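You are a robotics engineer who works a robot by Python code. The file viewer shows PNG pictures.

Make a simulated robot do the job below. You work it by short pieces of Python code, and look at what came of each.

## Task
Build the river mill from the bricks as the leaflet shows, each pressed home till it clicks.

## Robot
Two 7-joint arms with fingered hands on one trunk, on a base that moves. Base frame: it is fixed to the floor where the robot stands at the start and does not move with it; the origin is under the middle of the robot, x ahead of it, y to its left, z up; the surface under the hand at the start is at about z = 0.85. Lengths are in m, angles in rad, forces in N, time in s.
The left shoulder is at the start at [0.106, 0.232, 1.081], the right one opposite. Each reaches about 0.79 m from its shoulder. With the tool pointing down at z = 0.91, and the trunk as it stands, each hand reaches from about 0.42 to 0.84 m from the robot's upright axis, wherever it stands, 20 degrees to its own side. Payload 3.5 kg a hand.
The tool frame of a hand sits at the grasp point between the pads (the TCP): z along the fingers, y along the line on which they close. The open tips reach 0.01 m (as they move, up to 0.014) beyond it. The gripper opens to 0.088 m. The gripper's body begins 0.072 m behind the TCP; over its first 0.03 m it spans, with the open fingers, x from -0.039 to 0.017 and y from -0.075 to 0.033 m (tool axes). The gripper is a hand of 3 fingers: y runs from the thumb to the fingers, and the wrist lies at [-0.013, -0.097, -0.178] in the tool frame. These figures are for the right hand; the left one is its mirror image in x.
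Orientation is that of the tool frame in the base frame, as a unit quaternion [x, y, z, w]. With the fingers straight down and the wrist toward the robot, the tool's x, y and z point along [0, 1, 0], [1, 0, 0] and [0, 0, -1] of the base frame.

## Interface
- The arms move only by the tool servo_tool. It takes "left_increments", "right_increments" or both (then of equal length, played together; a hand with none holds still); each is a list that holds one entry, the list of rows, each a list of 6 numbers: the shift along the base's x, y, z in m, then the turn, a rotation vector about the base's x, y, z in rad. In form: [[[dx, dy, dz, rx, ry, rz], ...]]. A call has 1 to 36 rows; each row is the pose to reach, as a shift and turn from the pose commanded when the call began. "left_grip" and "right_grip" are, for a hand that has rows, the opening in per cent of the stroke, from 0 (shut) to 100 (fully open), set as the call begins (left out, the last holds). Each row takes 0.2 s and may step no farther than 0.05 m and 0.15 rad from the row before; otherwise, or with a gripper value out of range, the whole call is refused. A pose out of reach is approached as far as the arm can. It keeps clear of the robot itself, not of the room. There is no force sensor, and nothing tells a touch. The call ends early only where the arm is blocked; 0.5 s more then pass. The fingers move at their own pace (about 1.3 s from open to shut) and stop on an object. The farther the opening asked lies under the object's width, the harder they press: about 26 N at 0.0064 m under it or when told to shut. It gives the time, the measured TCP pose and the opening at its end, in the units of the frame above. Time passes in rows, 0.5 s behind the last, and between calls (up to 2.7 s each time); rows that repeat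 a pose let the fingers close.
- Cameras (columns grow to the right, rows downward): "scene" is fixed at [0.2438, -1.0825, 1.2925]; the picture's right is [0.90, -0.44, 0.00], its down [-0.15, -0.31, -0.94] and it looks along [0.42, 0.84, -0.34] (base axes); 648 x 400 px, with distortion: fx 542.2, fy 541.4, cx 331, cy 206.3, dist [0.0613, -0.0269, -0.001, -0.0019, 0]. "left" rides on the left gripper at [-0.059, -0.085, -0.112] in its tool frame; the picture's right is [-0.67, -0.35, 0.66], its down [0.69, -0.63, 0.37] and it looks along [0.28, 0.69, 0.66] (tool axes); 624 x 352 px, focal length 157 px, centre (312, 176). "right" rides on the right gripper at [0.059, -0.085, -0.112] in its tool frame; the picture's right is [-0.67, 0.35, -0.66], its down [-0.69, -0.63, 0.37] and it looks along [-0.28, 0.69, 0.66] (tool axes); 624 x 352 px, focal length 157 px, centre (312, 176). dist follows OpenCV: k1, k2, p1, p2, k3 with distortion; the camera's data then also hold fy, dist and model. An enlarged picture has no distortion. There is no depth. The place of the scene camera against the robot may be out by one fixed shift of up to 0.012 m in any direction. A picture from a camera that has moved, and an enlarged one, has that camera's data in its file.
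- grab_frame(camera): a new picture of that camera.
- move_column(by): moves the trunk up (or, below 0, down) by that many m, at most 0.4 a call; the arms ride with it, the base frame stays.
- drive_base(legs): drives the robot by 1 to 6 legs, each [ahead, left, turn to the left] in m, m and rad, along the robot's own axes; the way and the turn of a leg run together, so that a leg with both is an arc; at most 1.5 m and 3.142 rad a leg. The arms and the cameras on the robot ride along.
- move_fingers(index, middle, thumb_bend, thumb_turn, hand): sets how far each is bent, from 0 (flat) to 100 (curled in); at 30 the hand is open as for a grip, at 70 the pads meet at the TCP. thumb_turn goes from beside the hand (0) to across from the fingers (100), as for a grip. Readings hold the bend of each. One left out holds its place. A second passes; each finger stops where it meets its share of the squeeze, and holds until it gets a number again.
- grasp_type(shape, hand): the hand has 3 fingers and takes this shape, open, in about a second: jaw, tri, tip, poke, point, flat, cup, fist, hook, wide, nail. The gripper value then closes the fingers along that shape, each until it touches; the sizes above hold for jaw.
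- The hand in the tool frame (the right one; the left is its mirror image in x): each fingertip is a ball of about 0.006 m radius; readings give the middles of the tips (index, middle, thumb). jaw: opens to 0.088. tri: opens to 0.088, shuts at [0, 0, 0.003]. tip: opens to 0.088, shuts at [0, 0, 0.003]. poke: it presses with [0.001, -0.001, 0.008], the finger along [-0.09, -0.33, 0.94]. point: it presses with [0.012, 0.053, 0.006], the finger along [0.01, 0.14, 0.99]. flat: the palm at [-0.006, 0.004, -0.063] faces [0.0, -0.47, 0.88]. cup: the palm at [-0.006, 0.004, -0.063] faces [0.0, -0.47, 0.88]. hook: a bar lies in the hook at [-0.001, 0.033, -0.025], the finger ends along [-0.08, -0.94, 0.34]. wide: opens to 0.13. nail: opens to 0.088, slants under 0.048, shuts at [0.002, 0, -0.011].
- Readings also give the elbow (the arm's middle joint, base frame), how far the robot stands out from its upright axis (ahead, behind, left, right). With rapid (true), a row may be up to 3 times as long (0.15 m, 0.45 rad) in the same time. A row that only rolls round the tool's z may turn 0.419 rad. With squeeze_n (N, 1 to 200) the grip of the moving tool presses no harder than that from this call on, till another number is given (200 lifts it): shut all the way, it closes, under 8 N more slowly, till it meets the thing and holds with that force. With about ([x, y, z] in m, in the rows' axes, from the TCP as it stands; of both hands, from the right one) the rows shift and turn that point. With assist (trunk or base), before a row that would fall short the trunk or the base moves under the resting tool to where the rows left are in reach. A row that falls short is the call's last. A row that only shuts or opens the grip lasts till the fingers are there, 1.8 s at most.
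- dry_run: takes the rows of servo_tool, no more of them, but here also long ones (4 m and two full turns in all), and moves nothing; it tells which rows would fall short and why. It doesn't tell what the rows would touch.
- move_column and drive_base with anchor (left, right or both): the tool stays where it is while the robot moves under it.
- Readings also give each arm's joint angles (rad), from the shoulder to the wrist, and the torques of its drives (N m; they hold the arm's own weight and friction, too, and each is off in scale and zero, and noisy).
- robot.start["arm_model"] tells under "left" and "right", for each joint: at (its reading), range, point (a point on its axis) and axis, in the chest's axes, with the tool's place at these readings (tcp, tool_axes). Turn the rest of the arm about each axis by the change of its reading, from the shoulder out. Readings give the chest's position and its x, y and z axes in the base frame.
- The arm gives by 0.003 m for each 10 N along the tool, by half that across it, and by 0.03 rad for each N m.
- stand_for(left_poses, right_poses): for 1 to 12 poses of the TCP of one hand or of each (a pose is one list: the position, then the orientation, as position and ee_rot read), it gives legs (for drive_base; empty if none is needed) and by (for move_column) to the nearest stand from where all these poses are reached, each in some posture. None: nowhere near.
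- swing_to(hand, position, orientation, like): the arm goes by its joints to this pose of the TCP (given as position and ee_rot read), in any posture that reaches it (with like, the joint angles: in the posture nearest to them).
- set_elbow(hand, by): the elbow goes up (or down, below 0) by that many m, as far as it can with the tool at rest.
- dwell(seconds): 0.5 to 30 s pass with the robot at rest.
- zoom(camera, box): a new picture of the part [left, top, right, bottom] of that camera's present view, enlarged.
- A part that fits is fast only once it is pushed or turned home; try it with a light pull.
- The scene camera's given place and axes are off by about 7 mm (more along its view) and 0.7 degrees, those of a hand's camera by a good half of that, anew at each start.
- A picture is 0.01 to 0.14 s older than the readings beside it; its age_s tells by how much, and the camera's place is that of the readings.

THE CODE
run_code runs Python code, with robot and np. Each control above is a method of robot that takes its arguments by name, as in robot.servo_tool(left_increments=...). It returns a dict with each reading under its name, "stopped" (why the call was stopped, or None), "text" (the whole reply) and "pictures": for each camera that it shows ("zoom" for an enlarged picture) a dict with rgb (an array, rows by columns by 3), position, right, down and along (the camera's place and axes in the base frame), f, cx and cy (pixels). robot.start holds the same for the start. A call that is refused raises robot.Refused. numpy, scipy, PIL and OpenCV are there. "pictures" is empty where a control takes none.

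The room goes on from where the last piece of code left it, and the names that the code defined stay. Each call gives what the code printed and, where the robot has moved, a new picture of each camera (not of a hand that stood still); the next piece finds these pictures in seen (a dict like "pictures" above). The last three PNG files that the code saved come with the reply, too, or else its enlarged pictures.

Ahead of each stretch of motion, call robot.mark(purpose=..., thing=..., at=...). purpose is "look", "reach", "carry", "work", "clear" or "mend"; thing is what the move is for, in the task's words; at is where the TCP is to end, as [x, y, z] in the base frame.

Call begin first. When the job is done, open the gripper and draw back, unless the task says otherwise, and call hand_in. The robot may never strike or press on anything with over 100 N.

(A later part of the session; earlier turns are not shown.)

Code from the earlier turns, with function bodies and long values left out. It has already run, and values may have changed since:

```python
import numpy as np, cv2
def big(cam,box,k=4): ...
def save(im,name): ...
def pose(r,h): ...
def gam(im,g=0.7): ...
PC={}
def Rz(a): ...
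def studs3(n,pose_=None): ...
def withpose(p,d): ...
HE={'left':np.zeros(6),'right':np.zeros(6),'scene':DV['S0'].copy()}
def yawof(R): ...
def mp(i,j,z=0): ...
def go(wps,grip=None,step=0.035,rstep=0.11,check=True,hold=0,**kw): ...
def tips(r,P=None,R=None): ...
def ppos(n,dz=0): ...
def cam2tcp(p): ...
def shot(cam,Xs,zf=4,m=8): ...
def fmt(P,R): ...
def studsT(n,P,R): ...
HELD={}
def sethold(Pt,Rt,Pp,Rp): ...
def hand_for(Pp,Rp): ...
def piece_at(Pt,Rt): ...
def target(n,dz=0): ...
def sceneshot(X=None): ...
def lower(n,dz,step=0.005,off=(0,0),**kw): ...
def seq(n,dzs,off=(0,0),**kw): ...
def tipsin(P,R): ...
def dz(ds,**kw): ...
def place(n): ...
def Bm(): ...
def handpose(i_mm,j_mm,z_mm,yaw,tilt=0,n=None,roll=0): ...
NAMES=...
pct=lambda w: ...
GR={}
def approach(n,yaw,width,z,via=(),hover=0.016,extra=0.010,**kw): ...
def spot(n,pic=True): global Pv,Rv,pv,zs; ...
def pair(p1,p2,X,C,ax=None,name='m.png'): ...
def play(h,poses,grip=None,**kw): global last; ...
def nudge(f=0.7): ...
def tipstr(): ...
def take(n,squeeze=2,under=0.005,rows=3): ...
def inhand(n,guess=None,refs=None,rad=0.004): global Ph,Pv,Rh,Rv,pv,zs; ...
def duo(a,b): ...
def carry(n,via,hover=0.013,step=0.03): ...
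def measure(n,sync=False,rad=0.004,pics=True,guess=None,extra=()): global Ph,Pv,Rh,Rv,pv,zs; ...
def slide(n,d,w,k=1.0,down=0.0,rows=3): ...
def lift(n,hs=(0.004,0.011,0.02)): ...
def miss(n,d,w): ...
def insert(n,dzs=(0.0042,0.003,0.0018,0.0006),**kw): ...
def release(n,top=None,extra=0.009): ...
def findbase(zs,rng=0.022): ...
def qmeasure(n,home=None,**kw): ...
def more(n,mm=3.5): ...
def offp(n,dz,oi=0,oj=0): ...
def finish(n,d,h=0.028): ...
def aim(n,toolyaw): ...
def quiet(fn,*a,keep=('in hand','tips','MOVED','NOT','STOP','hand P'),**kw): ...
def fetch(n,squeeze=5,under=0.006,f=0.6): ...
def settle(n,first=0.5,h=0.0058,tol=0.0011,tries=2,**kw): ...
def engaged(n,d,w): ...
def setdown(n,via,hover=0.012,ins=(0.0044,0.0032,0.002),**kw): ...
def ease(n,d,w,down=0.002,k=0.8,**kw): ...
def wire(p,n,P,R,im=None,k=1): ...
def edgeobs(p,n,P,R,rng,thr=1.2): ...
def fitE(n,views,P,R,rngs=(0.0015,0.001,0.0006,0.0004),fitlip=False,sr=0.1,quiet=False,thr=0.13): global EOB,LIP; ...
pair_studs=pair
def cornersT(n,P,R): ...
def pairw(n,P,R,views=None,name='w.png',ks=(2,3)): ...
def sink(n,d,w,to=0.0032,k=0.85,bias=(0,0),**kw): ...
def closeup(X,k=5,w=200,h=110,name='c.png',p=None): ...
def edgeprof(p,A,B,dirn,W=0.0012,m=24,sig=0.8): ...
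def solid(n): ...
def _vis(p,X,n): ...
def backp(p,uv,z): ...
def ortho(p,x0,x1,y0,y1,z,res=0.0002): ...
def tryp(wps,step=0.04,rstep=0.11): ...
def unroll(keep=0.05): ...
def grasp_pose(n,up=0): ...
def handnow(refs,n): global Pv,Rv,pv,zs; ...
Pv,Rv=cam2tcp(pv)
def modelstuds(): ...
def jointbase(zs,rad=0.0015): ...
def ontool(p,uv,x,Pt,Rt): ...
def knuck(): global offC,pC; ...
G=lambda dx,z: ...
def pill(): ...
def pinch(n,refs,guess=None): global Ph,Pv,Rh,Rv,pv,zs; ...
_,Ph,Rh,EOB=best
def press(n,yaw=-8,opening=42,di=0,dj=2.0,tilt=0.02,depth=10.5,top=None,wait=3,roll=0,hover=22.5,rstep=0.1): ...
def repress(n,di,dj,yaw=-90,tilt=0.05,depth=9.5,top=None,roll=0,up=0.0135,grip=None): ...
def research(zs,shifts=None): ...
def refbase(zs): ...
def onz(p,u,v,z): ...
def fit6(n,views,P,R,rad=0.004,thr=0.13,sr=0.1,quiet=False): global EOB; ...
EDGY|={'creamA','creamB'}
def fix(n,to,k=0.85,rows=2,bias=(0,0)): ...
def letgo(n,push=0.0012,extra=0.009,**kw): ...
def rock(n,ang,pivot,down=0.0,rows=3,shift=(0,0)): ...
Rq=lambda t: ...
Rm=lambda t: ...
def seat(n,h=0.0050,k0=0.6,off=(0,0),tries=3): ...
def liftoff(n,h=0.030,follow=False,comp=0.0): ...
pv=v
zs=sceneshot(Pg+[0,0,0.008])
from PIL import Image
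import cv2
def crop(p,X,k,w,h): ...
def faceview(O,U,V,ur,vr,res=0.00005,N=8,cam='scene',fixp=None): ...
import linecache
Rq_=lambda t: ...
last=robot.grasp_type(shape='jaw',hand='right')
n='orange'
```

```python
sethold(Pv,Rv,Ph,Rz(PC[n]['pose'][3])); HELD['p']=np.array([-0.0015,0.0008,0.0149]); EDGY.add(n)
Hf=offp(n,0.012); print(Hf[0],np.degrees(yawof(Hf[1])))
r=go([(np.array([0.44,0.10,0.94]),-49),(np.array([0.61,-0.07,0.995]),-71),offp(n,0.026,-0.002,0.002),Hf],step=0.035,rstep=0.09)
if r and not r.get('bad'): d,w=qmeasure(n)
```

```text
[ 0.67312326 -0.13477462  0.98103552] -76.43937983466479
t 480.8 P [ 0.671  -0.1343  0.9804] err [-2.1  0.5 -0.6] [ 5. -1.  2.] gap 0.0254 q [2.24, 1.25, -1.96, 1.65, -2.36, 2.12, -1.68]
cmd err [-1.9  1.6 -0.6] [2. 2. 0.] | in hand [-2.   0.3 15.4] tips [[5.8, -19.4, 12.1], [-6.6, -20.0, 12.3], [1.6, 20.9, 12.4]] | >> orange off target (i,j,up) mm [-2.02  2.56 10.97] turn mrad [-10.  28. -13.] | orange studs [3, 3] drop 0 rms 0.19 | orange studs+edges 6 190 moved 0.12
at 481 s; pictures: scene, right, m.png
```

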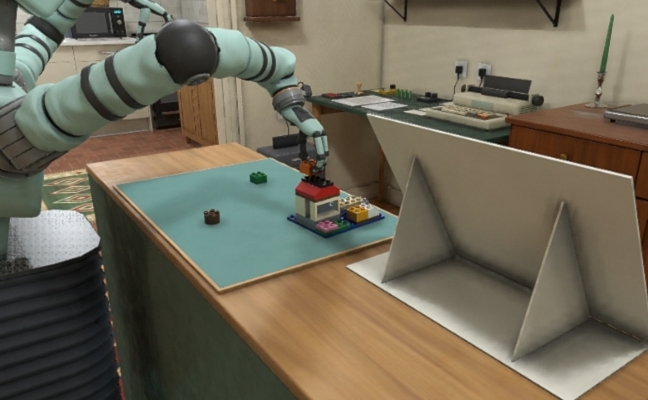

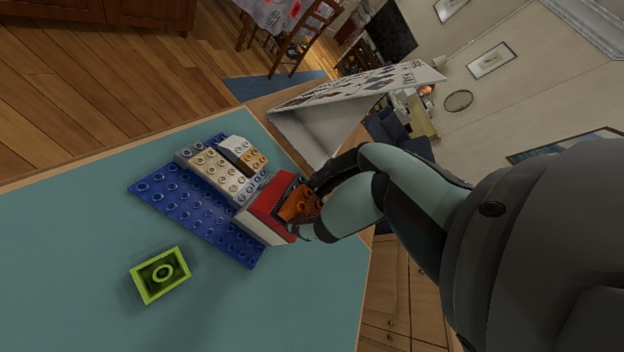

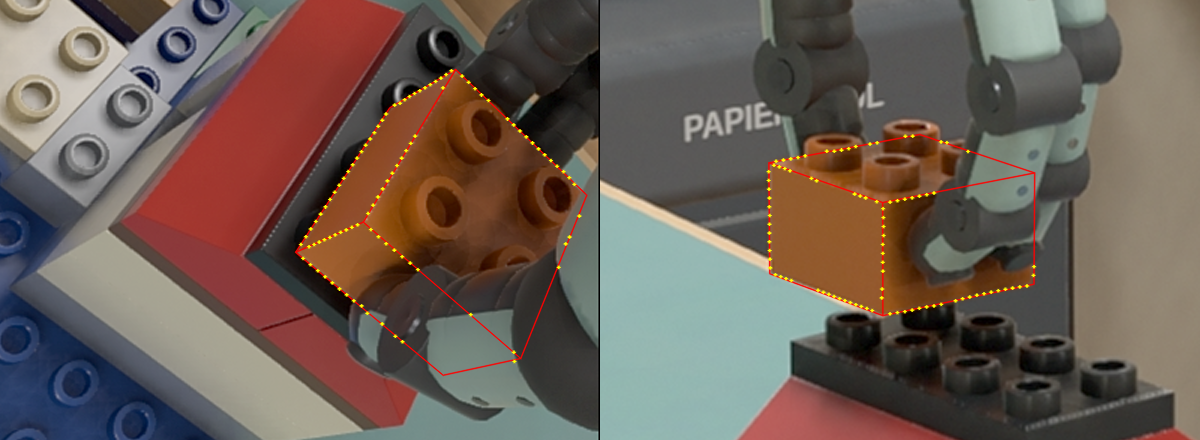

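View /workdir/runs/start0/leaf2.png

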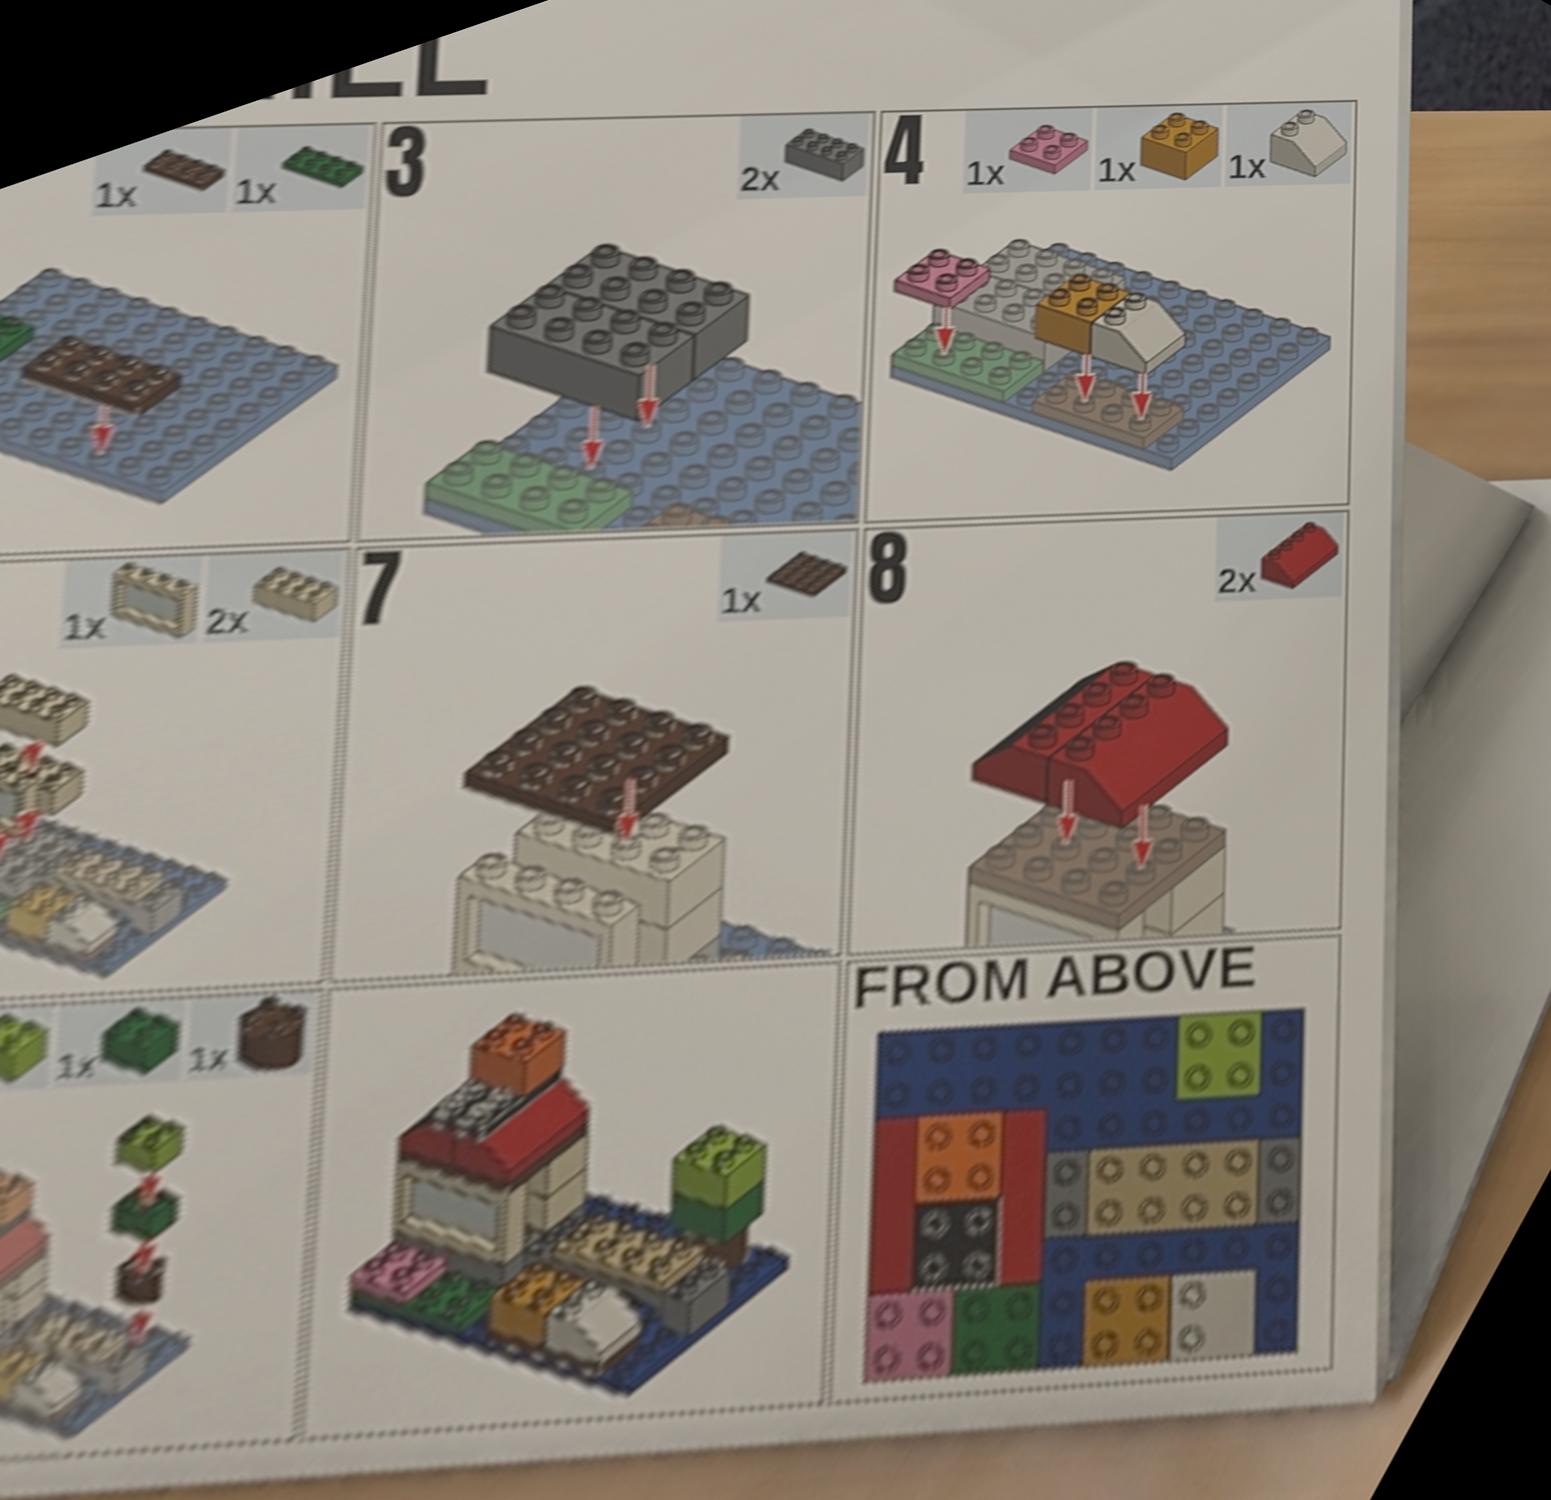

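View /workdir/runs/start0/leaf3.png

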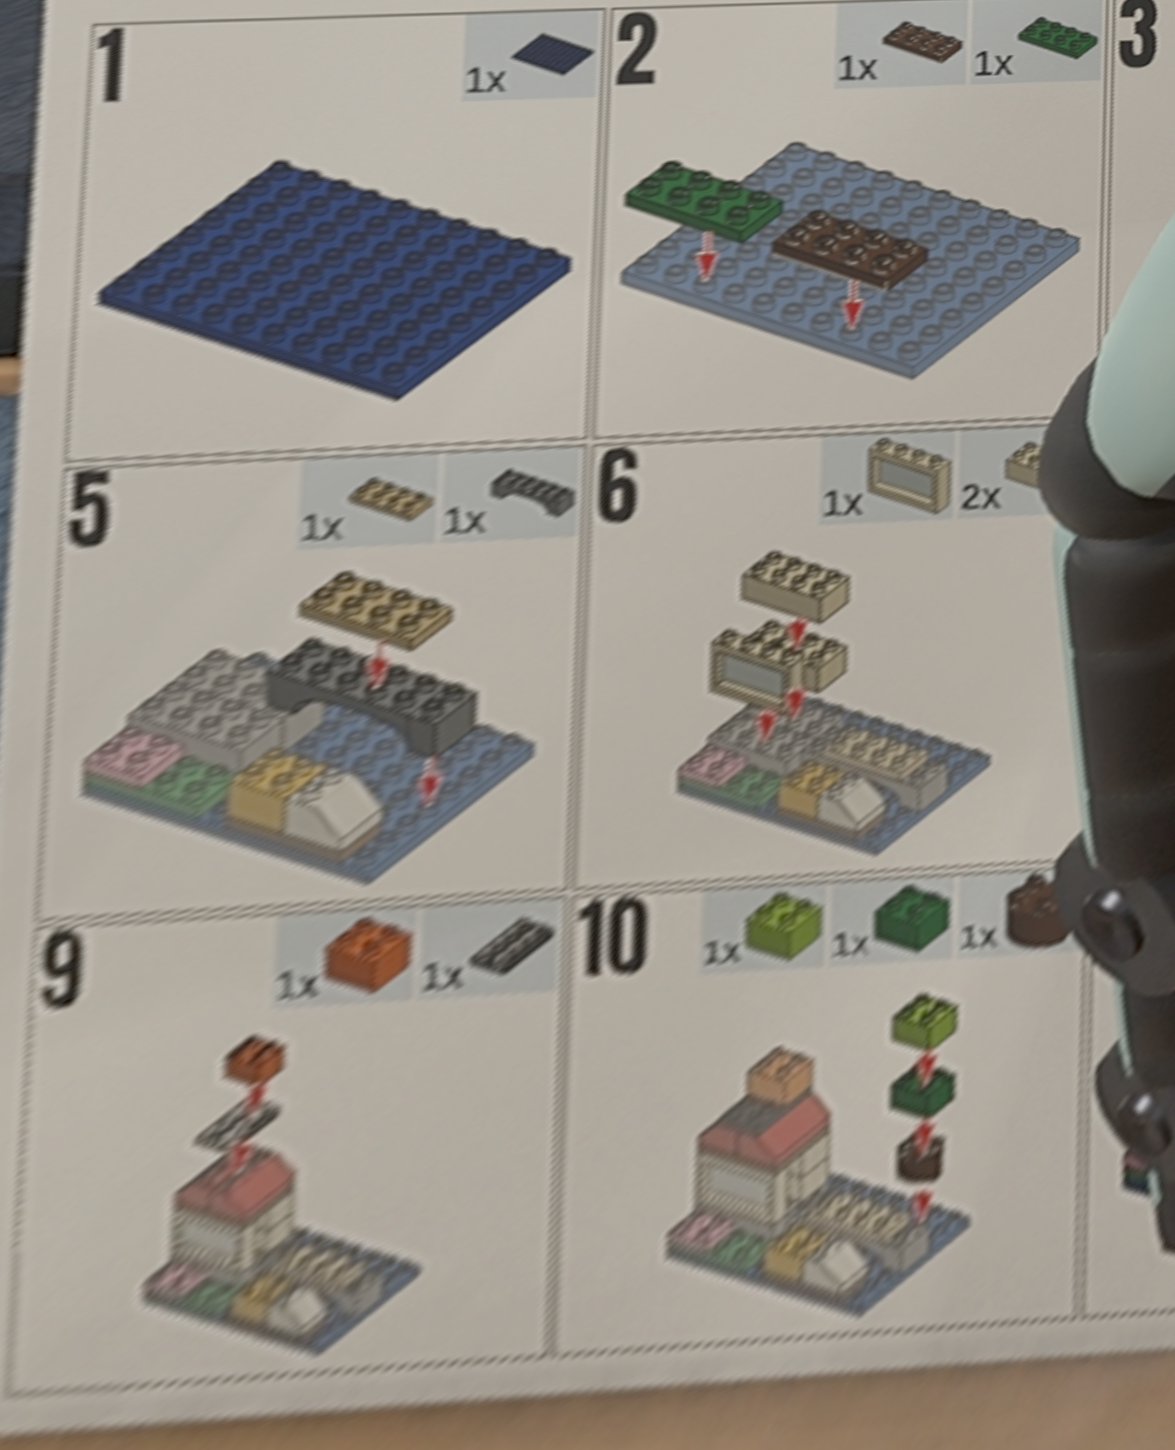

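```python
d,w=seat(n,h=0.0050,k0=0.65)
```

```text
t 481.7 P [ 0.6735 -0.137   0.9743] err [ 0.1 -1.6 -0.3] [ 5.  4. -3.] gap 0.0262 q [2.21, 1.27, -1.94, 1.66, -2.36, 2.08, -1.66]
cmd err [ 1.1 -0.4  0.3] [ 2.  3. -4.] | in hand [-1.4  0.1 15.3] tips [[5.6, -19.1, 12.3], [-7.7, -19.0, 10.9], [0.5, 20.5, 12.6]] | >> orange off target (i,j,up) mm [ 1.54 -0.34  5.39] turn mrad [ 20. -28. -20.] | orange studs [3, 3] drop 0 rms 0.13 | orange studs+edges 6 191 moved 0.13 
t 482.5 P [ 0.6739 -0.1371  0.9739] err [ 0.7 -1.7  0.1] [-1.  1.  3.] gap 0.0261 q [2.22, 1.25, -1.96, 1.66, -2.37, 2.09, -1.69]
cmd err [ 0.7  0.1 -0.1] [-2.  2.  2.] | in hand [-1.8  0.1 15.3] tips [[6.8, -18.7, 12.5], [-6.7, -20.1, 12.5], [0.8, 20.8, 12.2]] | >> orange off target (i,j,up) mm [ 0.28 -0.1   4.26] turn mrad [-0. 28.  8.] | orange studs [3, 3] drop 0 rms 0.09 | orange studs+edges 6 192 moved 0.23 
t 483.4 P [ 0.6717 -0.1367  0.9744] err [-1.5 -1.3  0.5] [ 2. -3.  6.] gap 0.0254 q [2.22, 1.27, -1.95, 1.69, -2.38, 2.08, -1.65]
cmd err [-0.7 -0.5  0.2] [-3. -3.  2.] | in hand [-1.5 -0.1 15.5] tips [[6.0, -18.8, 13.0], [-7.4, -19.0, 11.0], [0.3, 20.7, 12.3]] | >> orange off target (i,j,up) mm [-0.42 -0.21  4.35] turn mrad [  4. -37.  14.] | orange studs [3, 3] drop 0 rms 0.19 | orange studs+edges 6 177 moved 0.15 
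t 484.3 P [ 0.674  -0.1367  0.9731] err [ 0.5 -1.3 -1. ] [10. -6. -1.] gap 0.0267 q [2.22, 1.24, -1.96, 1.65, -2.37, 2.1, -1.68]
cmd err [ 0.2 -0.2 -0.8] [ 5. -4. -2.] | in hand [-1.4 -0.1 15.1] tips [[6.0, -18.9, 12.4], [-8.6, -19.3, 11.2], [0.9, 20.7, 11.9]] | >> orange off target (i,j,up) mm [ 0.33 -0.2   4.03] turn mrad [-3. -3. -8.] | orange studs [3, 3] drop 0 rms 0.33 | orange studs+edges 6 190 moved 0.12 
not engaged
at 484 s; pictures: scene, right, m.png
```

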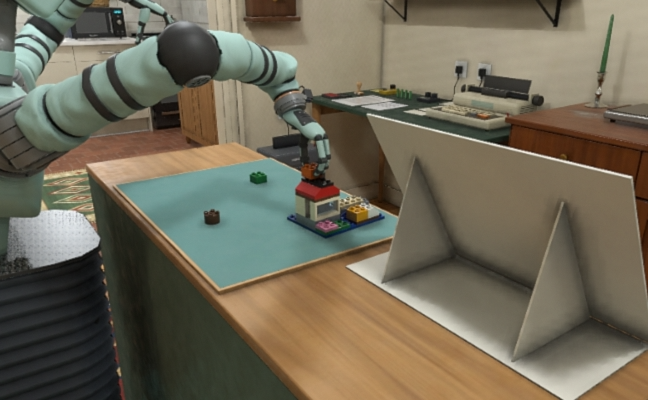

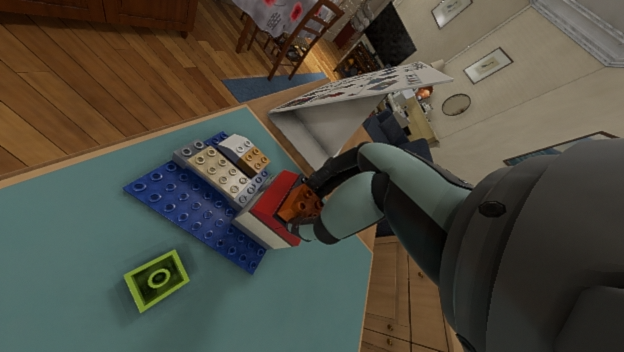

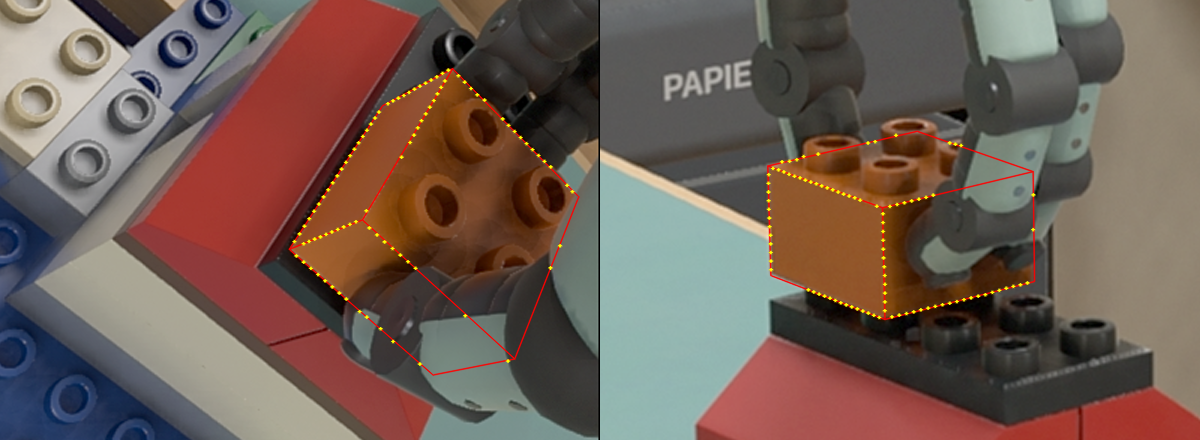

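```python
dd=d.copy(); dd[:2]-=np.array([0.00008,0.0003])
slide(n,dd,w,k=0.95,down=0.0009,rows=2); d,w=qmeasure(n)
```

```text
t 484.9 P [ 0.6737 -0.1356  0.9735] err [ 0.6 -0.6  0.3] [-1. -1.  2.] gap 0.0267 q [2.22, 1.24, -1.96, 1.65, -2.37, 2.1, -1.68]
cmd err [ 0.2  0.2 -0.1] [-2. -2. -0.] | in hand [-1.4  0.2 15.1] tips [[6.3, -18.6, 12.5], [-8.0, -18.8, 11.9], [0.8, 21.0, 11.8]] | >> orange off target (i,j,up) mm [0.07 0.33 3.82] turn mrad [-17.   4.  -3.] | orange studs [3, 3] drop 0 rms 0.23 | orange studs+edges 6 190 moved 0.19
at 485 s; pictures: scene, m.png
```

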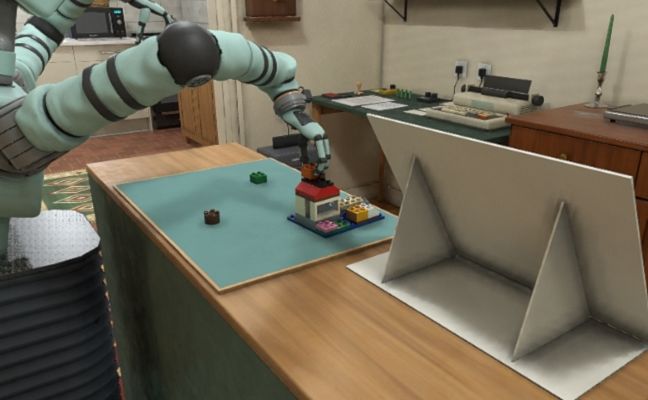

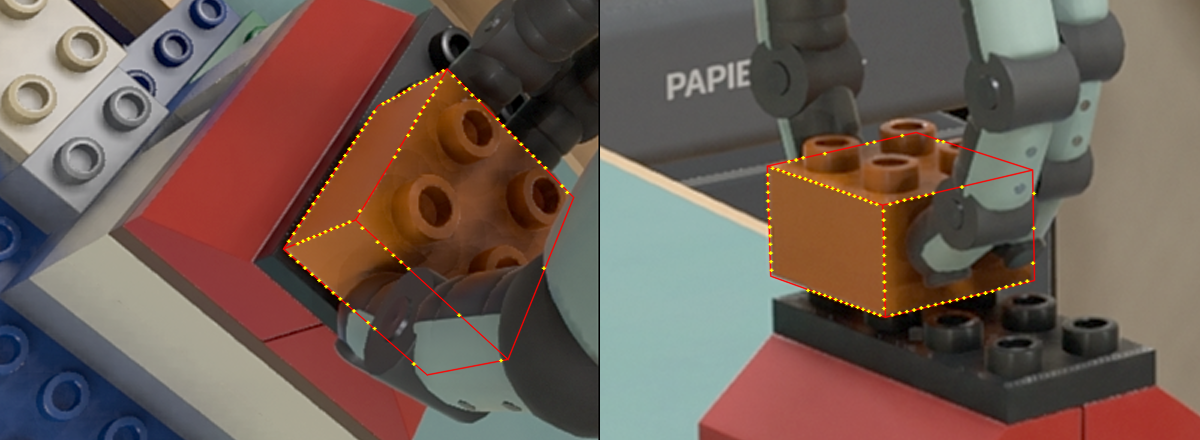

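```python
d,w=letgo(n,push=0.0012)
pairw(n,Ph,Rh,ks=(2,3))
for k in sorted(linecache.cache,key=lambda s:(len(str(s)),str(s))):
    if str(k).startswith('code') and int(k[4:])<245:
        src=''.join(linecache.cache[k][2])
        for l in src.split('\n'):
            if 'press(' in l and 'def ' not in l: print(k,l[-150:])
```

```text
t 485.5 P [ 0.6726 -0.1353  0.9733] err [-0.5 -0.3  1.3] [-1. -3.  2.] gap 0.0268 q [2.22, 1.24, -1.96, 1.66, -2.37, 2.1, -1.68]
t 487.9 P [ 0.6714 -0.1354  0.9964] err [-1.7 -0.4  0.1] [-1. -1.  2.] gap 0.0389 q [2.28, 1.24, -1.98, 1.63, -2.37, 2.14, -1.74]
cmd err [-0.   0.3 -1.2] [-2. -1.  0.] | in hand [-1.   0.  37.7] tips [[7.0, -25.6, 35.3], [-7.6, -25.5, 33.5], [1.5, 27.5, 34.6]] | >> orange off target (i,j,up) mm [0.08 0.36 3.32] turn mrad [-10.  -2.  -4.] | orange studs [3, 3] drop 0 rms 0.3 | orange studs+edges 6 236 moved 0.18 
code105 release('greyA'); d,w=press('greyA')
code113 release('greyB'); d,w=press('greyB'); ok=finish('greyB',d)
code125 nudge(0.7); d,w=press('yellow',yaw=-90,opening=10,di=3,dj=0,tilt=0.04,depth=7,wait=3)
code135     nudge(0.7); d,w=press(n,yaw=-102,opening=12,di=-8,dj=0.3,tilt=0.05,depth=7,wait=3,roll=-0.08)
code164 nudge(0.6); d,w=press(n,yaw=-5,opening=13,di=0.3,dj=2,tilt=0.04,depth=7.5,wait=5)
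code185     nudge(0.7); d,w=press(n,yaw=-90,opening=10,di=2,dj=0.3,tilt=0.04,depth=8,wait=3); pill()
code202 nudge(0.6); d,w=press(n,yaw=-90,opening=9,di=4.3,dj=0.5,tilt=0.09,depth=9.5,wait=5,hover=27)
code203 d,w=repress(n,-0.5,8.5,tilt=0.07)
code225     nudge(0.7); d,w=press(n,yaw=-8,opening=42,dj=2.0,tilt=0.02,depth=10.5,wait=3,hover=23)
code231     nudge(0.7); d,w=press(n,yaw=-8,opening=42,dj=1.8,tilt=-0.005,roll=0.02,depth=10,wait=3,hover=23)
at 488 s; pictures: scene, right, w.png
```

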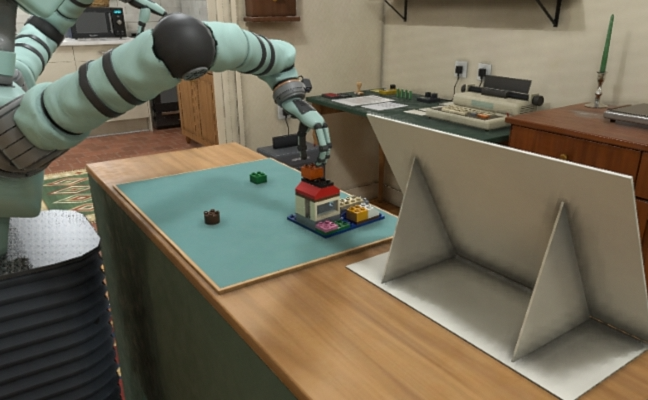

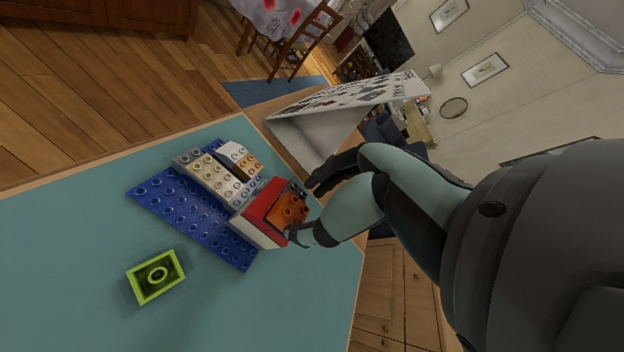

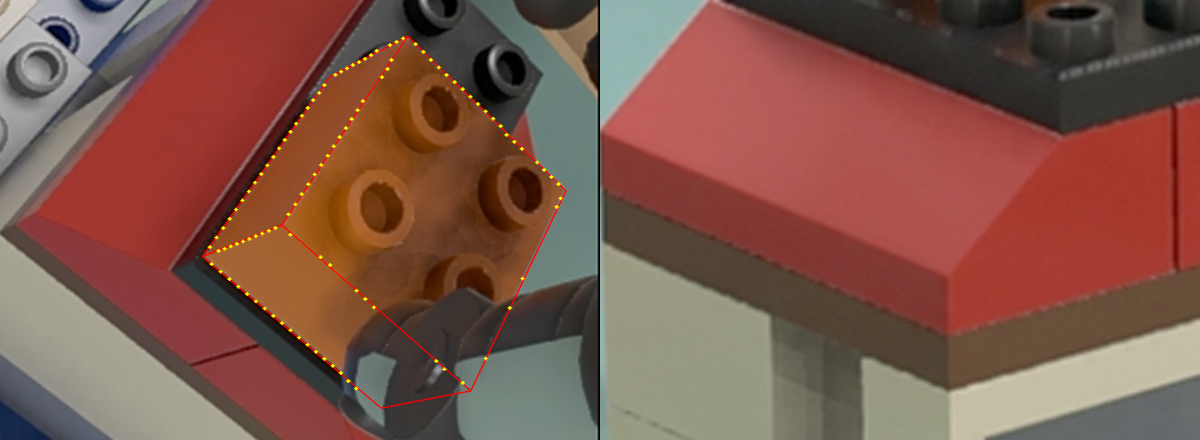

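```python
nudge(0.7); d,w=press(n,yaw=-90,opening=11,di=2.8,dj=0.3,tilt=0.04,depth=7,wait=3)
```

```text
t 490.1 P [ 0.6733 -0.1346  0.9861] err [-1.2  0.3  7.8] [ 5. -9.  4.] gap 0.0105 q [2.25, 1.23, -1.98, 1.64, -2.39, 2.13, -1.69]
torque q1 3.79
cmd err [-0.   0.8  8. ] [ 3. -7.  2.] | orange NOT FOUND 1 | in hand [-3.2 -0.5 32.3] tips [[8.1, -8.6, 30.3], [-5.8, -9.5, 30.1], [2.9, 8.4, 31.0]] | >> orange off target (i,j,up) mm [ 0.01  0.3  -0.16] turn mrad [-1.  2. -1.] | orange studs+edges 1 236 moved 0.47 
tips [[8.1, -8.6, 30.3], [-5.8, -9.5, 30.1], [2.9, 8.4, 31.0]]
at 490 s; pictures: scene, right, m.png
```

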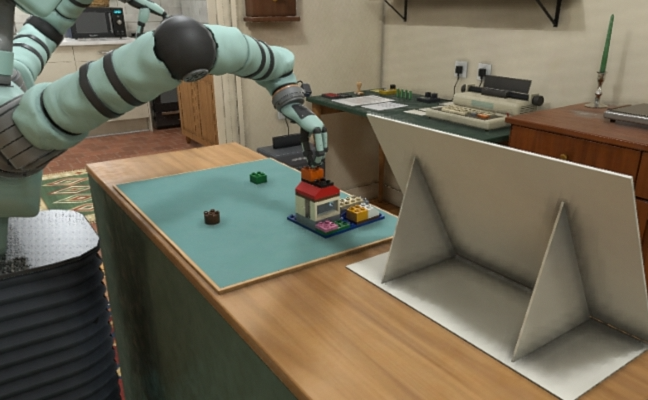

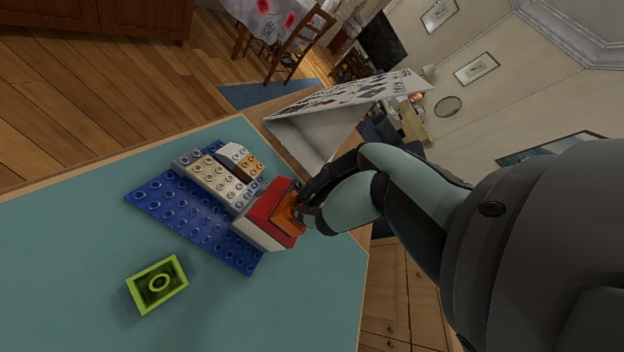

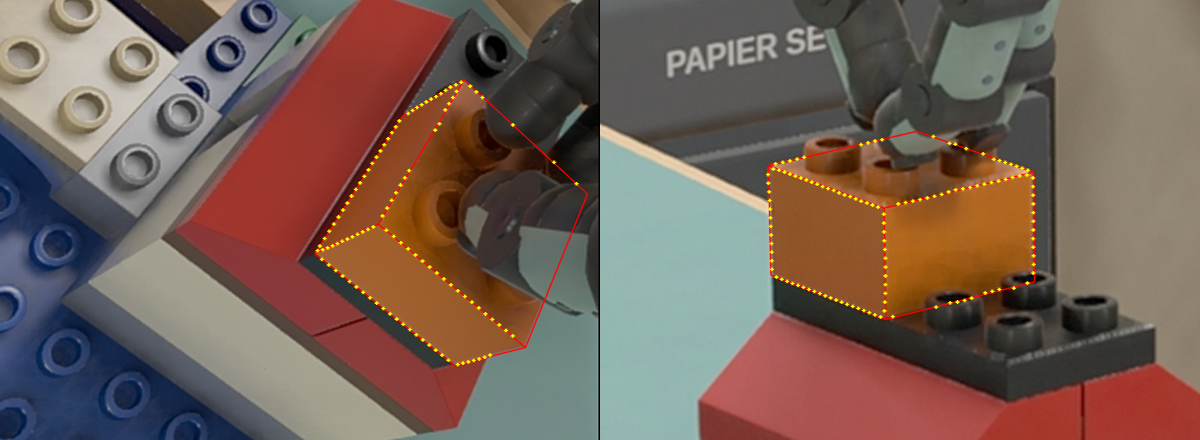

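```python
ok=liftoff(n,h=0.030,comp=0.5)
B_=Bm(); O=mp(1,5,0.0896)+B_[:,0]*0.0001
im,us,vs=faceview(O,-B_[:,1],B_[:,2],(-0.020,0.040),(-0.009,0.012),N=6)
Image.fromarray(np.clip(im*1.5,0,255).astype(np.uint8)).save('c.png')
```

```text
t 491.8 P [ 0.6741 -0.1342  1.007 ] err [-0.4  0.3 -1.3] [6. 1. 4.] gap 0.0103 q [2.32, 1.22, -2.0, 1.61, -2.38, 2.17, -1.75]
cmd err [ 0.2  0.9 -0.1] [3. 2. 2.] | in hand [-3.2 -0.7 54.2] tips [[8.6, -10.4, 51.5], [-6.7, -9.9, 51.8], [3.2, 12.8, 50.4]] | >> orange off target (i,j,up) mm [ 0.02  0.28 -0.1 ] turn mrad [2. 1. 0.] | orange studs [3, 4] drop 0 rms 0.4 | orange studs+edges 7 253 moved 0.21 
NOT HOME
at 492 s; pictures: scene, right, m.png, c.png
```

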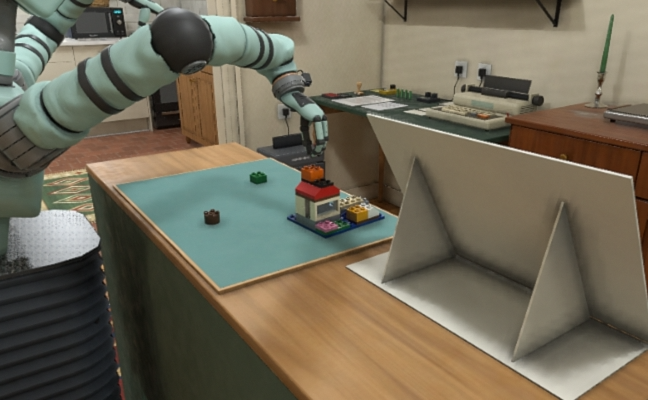

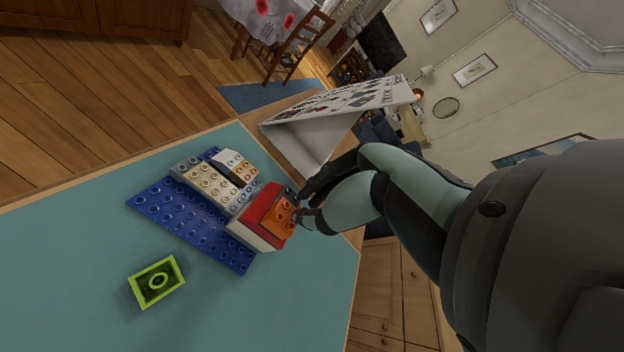

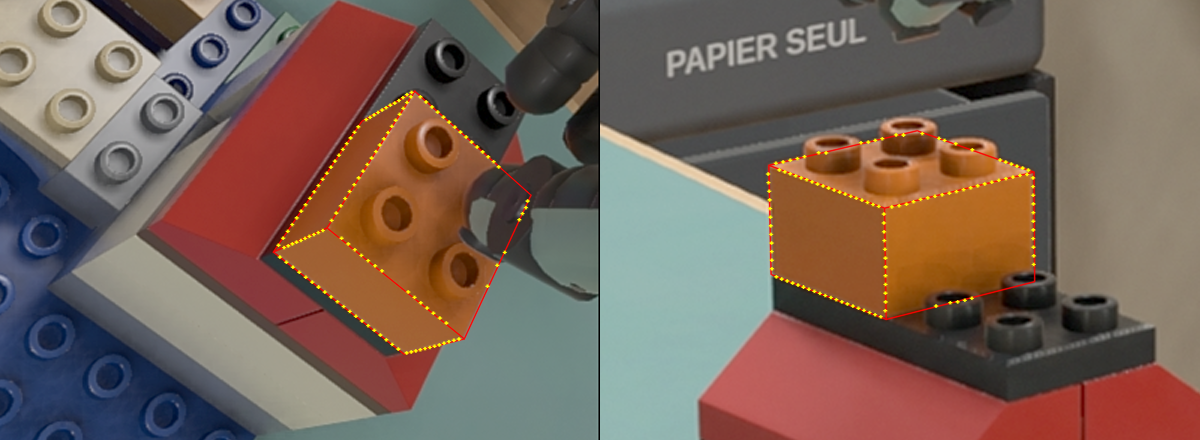

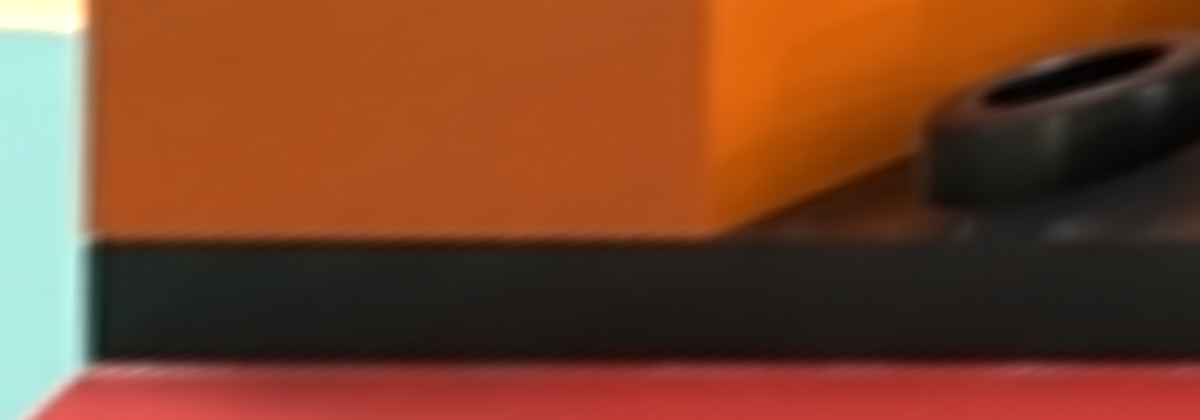

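```python
place('orange')
n='round'
GR[n]=dict(yaw=-68,dyaw=-20,width=0.032,z=0.016,extra=0.010,dx=0.0018,dy=0.0004)
via=[(np.array([0.60,-0.095,1.0]),-80)]
yb=np.degrees(PC['base']['pose'][3]); print(yb,mp(8,7,0))
print(tryp(via+[grasp_pose(n,0.04),grasp_pose(n,0),grasp_pose(n,0.05),(mp(8,7,0.06),yb-20),(mp(8,7,0.016),yb-20),(mp(8,7,0.04),yb-90)]))
```

```text
13.575068431139465 [ 0.75766662 -0.08221926  0.86453154]
every row is in reach
at 492 s; pictures: scene
```

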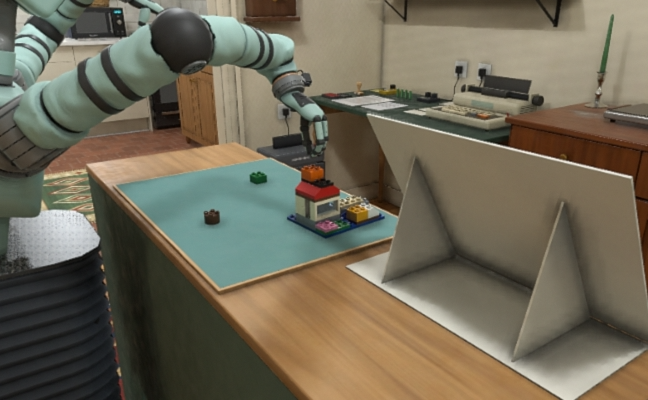

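```python
r=approach(n,-68,0.032,0.016,via=via,extra=0.010,dx=0.0018,dy=0.0004,dyaw=-20)
handnow([n],n); print(fmt(Pv,Rv),tipstr()); pair(pv,zs,studs3(n),ppos(n,0.01))
```

```text
t 493.9 P [ 0.4885 -0.0397  0.8878] err [-0.8  1.2 -2.3] [ 8. -4.  3.] gap 0.0403 q [2.0, 1.14, -1.73, 2.28, -2.3, 2.32, -0.82]

cmd err [-0.8  1.3 -2.3] tips vs piece [[5.8, 26.0, -26.9], [-7.8, 24.4, -26.5], [0.9, -27.4, -26.2]]
P [488.5 -39.5 887.8] yaw -88.27 tilt mrad [ 6.2 -6.6] [[4.8, 27.0, 2.7], [-8.8, 25.4, 3.0], [-0.1, -26.4, 3.6]]
at 494 s; pictures: scene, right, m.png
```

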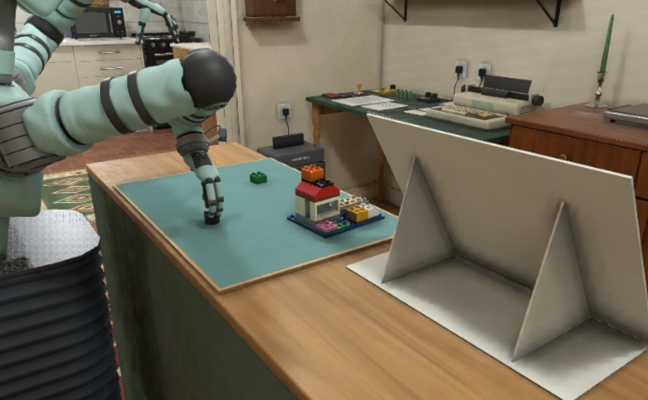

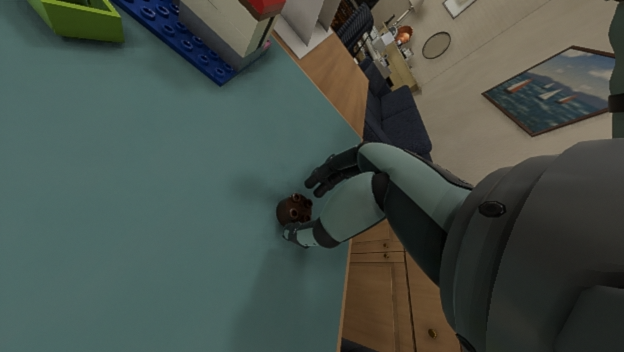

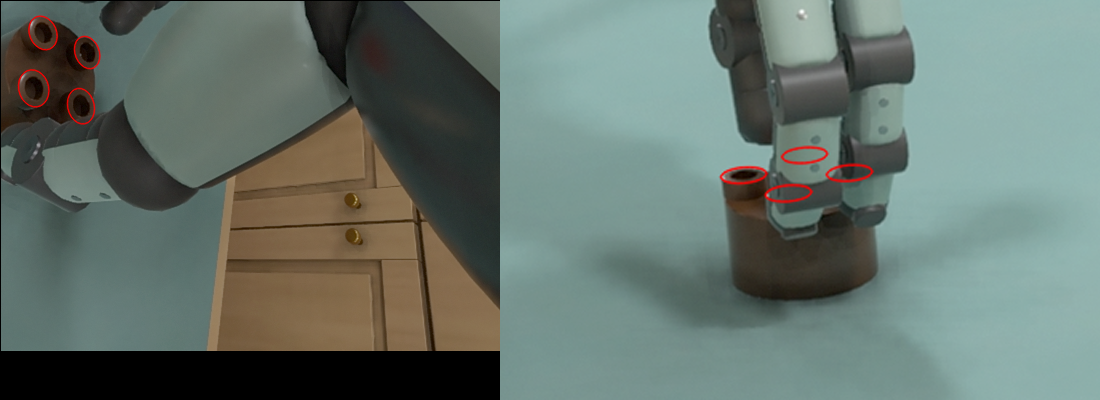

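```python
nudge(0.6); r=take(n,squeeze=5,under=0.007)
handnow([n],n); sethold(Pv,Rv,ppos(n),Rz(PC[n]['pose'][3])); aim(n,-20); print(HELD['p']*1000)
robot.mark(purpose='carry',thing=NAMES[n],at=hand_for(*target(n))[0].tolist())
dz([0.004,0.011,0.02])
Pt,Rt=pose(last,'right'); Pg,Rg=piece_at(Pt,Rt)
pv=shot('right',np.vstack([studsT(n,Pg+d_,Rg) for d_ in ([0.012,0,0],[-0.012,0,0],[0,0.012,0],[0,-0.012,0])]),4); Pg,Rg=piece_at(*cam2tcp(pv)); zs=sceneshot(Pg+[0,0,0.01]); pair_studs(pv,zs,studsT(n,Pg,Rg),Pg+[0,0,0.01])
```

```text
t 495.0 P [ 0.4892 -0.0409  0.8749] err [-0.1 -0.   0.8] [ 2.  0. -1.] gap 0.0403 q [1.96, 1.12, -1.74, 2.27, -2.32, 2.3, -0.81]
t 496.4 P [ 0.4892 -0.0409  0.8749] err [-0.1 -0.   0.8] [ 2.  0. -1.] gap 0.0297 q [1.96, 1.12, -1.74, 2.27, -2.32, 2.3, -0.81]
tips [[5.2, 19.8, 2.7], [-8.9, 21.1, 3.0], [-0.4, -18.7, 2.7]]

Traceback (most recent call last):
  File "code114", line 14, in quiet
    with contextlib.redirect_stdout(f): out=fn(*a,**kw)
                                            ~~^^^^^^^^^
  File "code35", line 18, in fitcam
    d=least_squares(f,d,loss='soft_l1',f_scale=2,x_scale=0.001).x
      ~~~~~~~~~~~~~^^^^^^^^^^^^^^^^^^^^^^^^^^^^^^^^^^^^^^^^^^^^
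  File "code35", line 17, in <lambda>
    f=lambda d:np.r_[(proj(withpose(v,d),X[keep])-uv[keep]).ravel()/0.3,(d-he)[:3]/sp,(d-he)[3:]/sr]
                      ~~~~^^^^^^^^^^^^^^^^^^^^^^^
  File "code2", line 16, in proj
    X=np.atleast_2d(X)-np.array(p['position'])
      ~~~~~~~~~~~~~~~~^~~~~~~~~~~~~~~~~~~~~~~~
ValueError: operands could not be broadcast together with shapes (1,0) (3,)
at 496 s; pictures: scene, right, 3039_zoom.png, 3041_zoom.png
```

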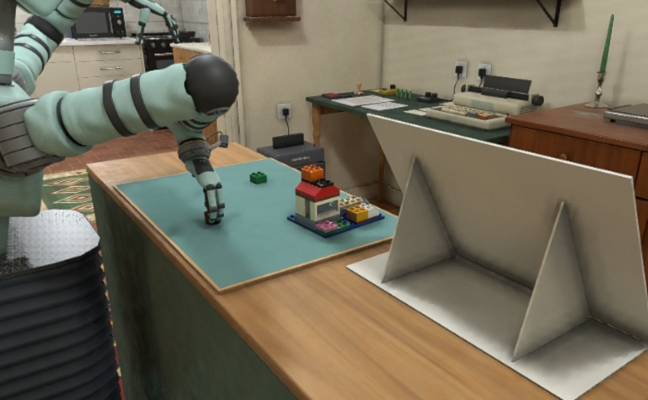

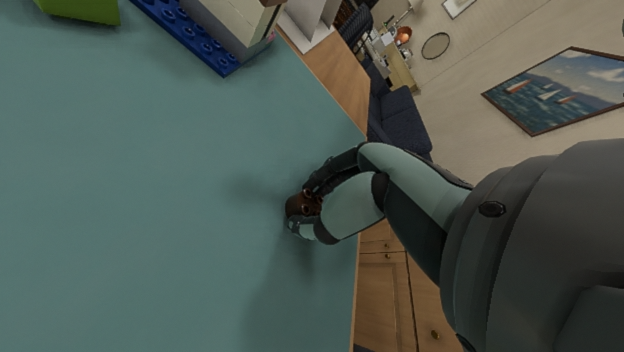

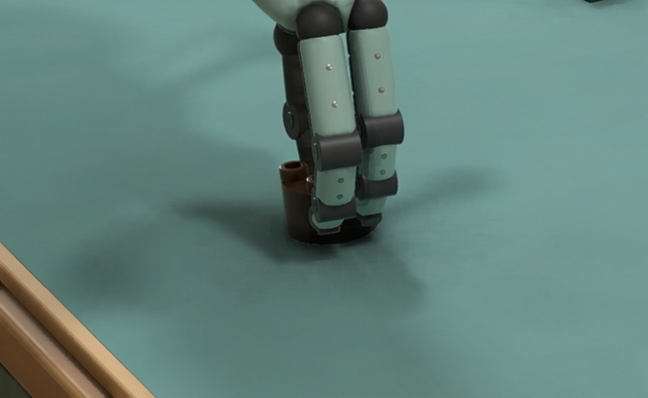

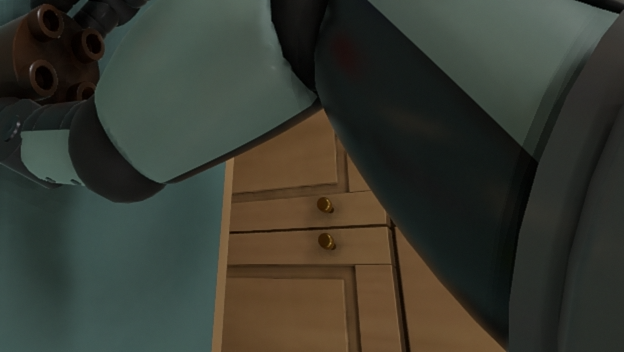

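```python
Pt,Rt=pose(last,'right')
v=big('right',[268,172,346,250],6)
for k in ('position','right','down','along'): pass
v0=shot('right',studs3(n),4)
for k in ('position','right','down','along'): v[k]=v0[k]
print(fmt(*cam2tcp(v)),fmt(Pt,Rt))
zt=0.8581+0.0237; c0=ppos(n)
a=ortho(v,c0[0]-0.03,c0[0]+0.03,c0[1]-0.03,c0[1]+0.03,zt,res=0.0001); a=gam(a,0.55).copy()
for X in studs3(n): cv2.circle(a,(int((c0[1]+0.03-X[1])/0.0001),int((c0[0]+0.03-X[0])/0.0001)),47,(255,0,0),1)
for X in tips(last,*cam2tcp(v)): cv2.circle(a,(int((c0[1]+0.03-X[1])/0.0001),int((c0[0]+0.03-X[0])/0.0001)),60,(0,255,255),1)
zs=sceneshot(ppos(n,0.01)); b=crop(zs,ppos(n,0.012),4,600,601); 
save(np.hstack([a[:601],gam(b,0.6)]),'c.png')
```

```text
P [492.2 -38.2 876.8] yaw -88.05 tilt mrad [2.1 2.4] P [489.2 -40.9 874.9] yaw -88.40 tilt mrad [2. 0.]
Traceback (most recent call last):
  File "code311", line 12, in <module>
    save(np.hstack([a[:601],gam(b,0.6)]),'c.png')
         ~~~~~~~~~^^^^^^^^^^^^^^^^^^^^^^
ValueError: all the input array dimensions except for the concatenation axis must match exactly, but along dimension 0, the array at index 0 has size 600 and the array at index 1 has size 601
at 496 s; pictures: 3044_zoom.png, 3046_zoom.png, 3048_zoom.png
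```

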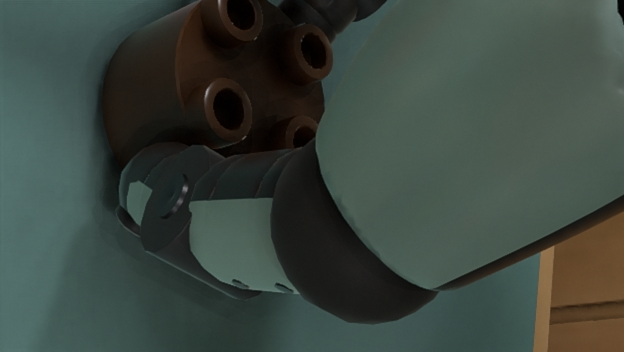

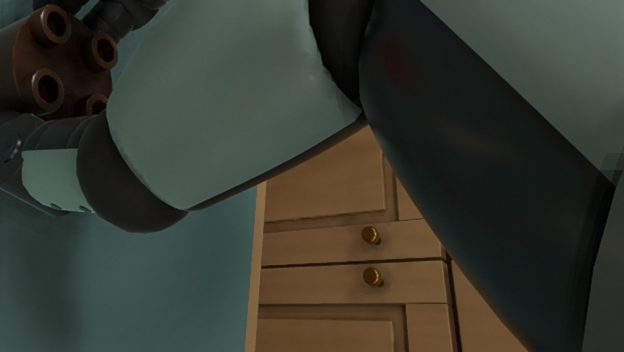

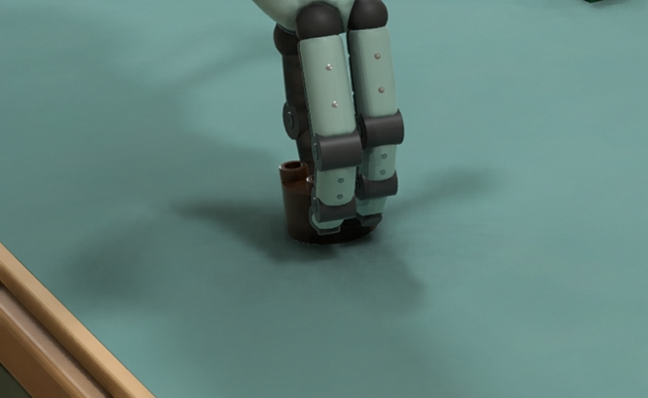

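```python
print(HE)
def hshot(box=(262,160,350,250),zf=6):
    v=big('right',list(box),zf); return withpose(v,HE['right'])
v=hshot(); print(fmt(*cam2tcp(v)))
a=ortho(v,c0[0]-0.03,c0[0]+0.03,c0[1]-0.03,c0[1]+0.03,zt,res=0.0001); a=gam(a,0.55).copy()
for X in studs3(n): cv2.circle(a,(int((c0[1]+0.03-X[1])/0.0001),int((c0[0]+0.03-X[0])/0.0001)),47,(255,0,0),1)
for X in tips(last,*cam2tcp(v)): cv2.circle(a,(int((c0[1]+0.03-X[1])/0.0001),int((c0[0]+0.03-X[0])/0.0001)),60,(0,255,255),1)
b=crop(zs,ppos(n,0.012),4,600,600)
save(np.hstack([a[:600],gam(b,0.6)]),'c.png')
```

```text
{'left': array([ 0.00132418, -0.00035787, -0.005768  , -0.0030758 , -0.00361577,
        0.00268351]), 'right': array([ 0.00161331,  0.0004898 ,  0.00402443, -0.00043276,  0.00204271,
        0.00513544]), 'scene': array([ 0.00317522,  0.00457163,  0.00747147, -0.01321663, -0.00128848,
        0.00275465])}
P [489.6 -41.3 875.1] yaw -88.30 tilt mrad [-0.4  0.2]
at 496 s; pictures: c.png
```

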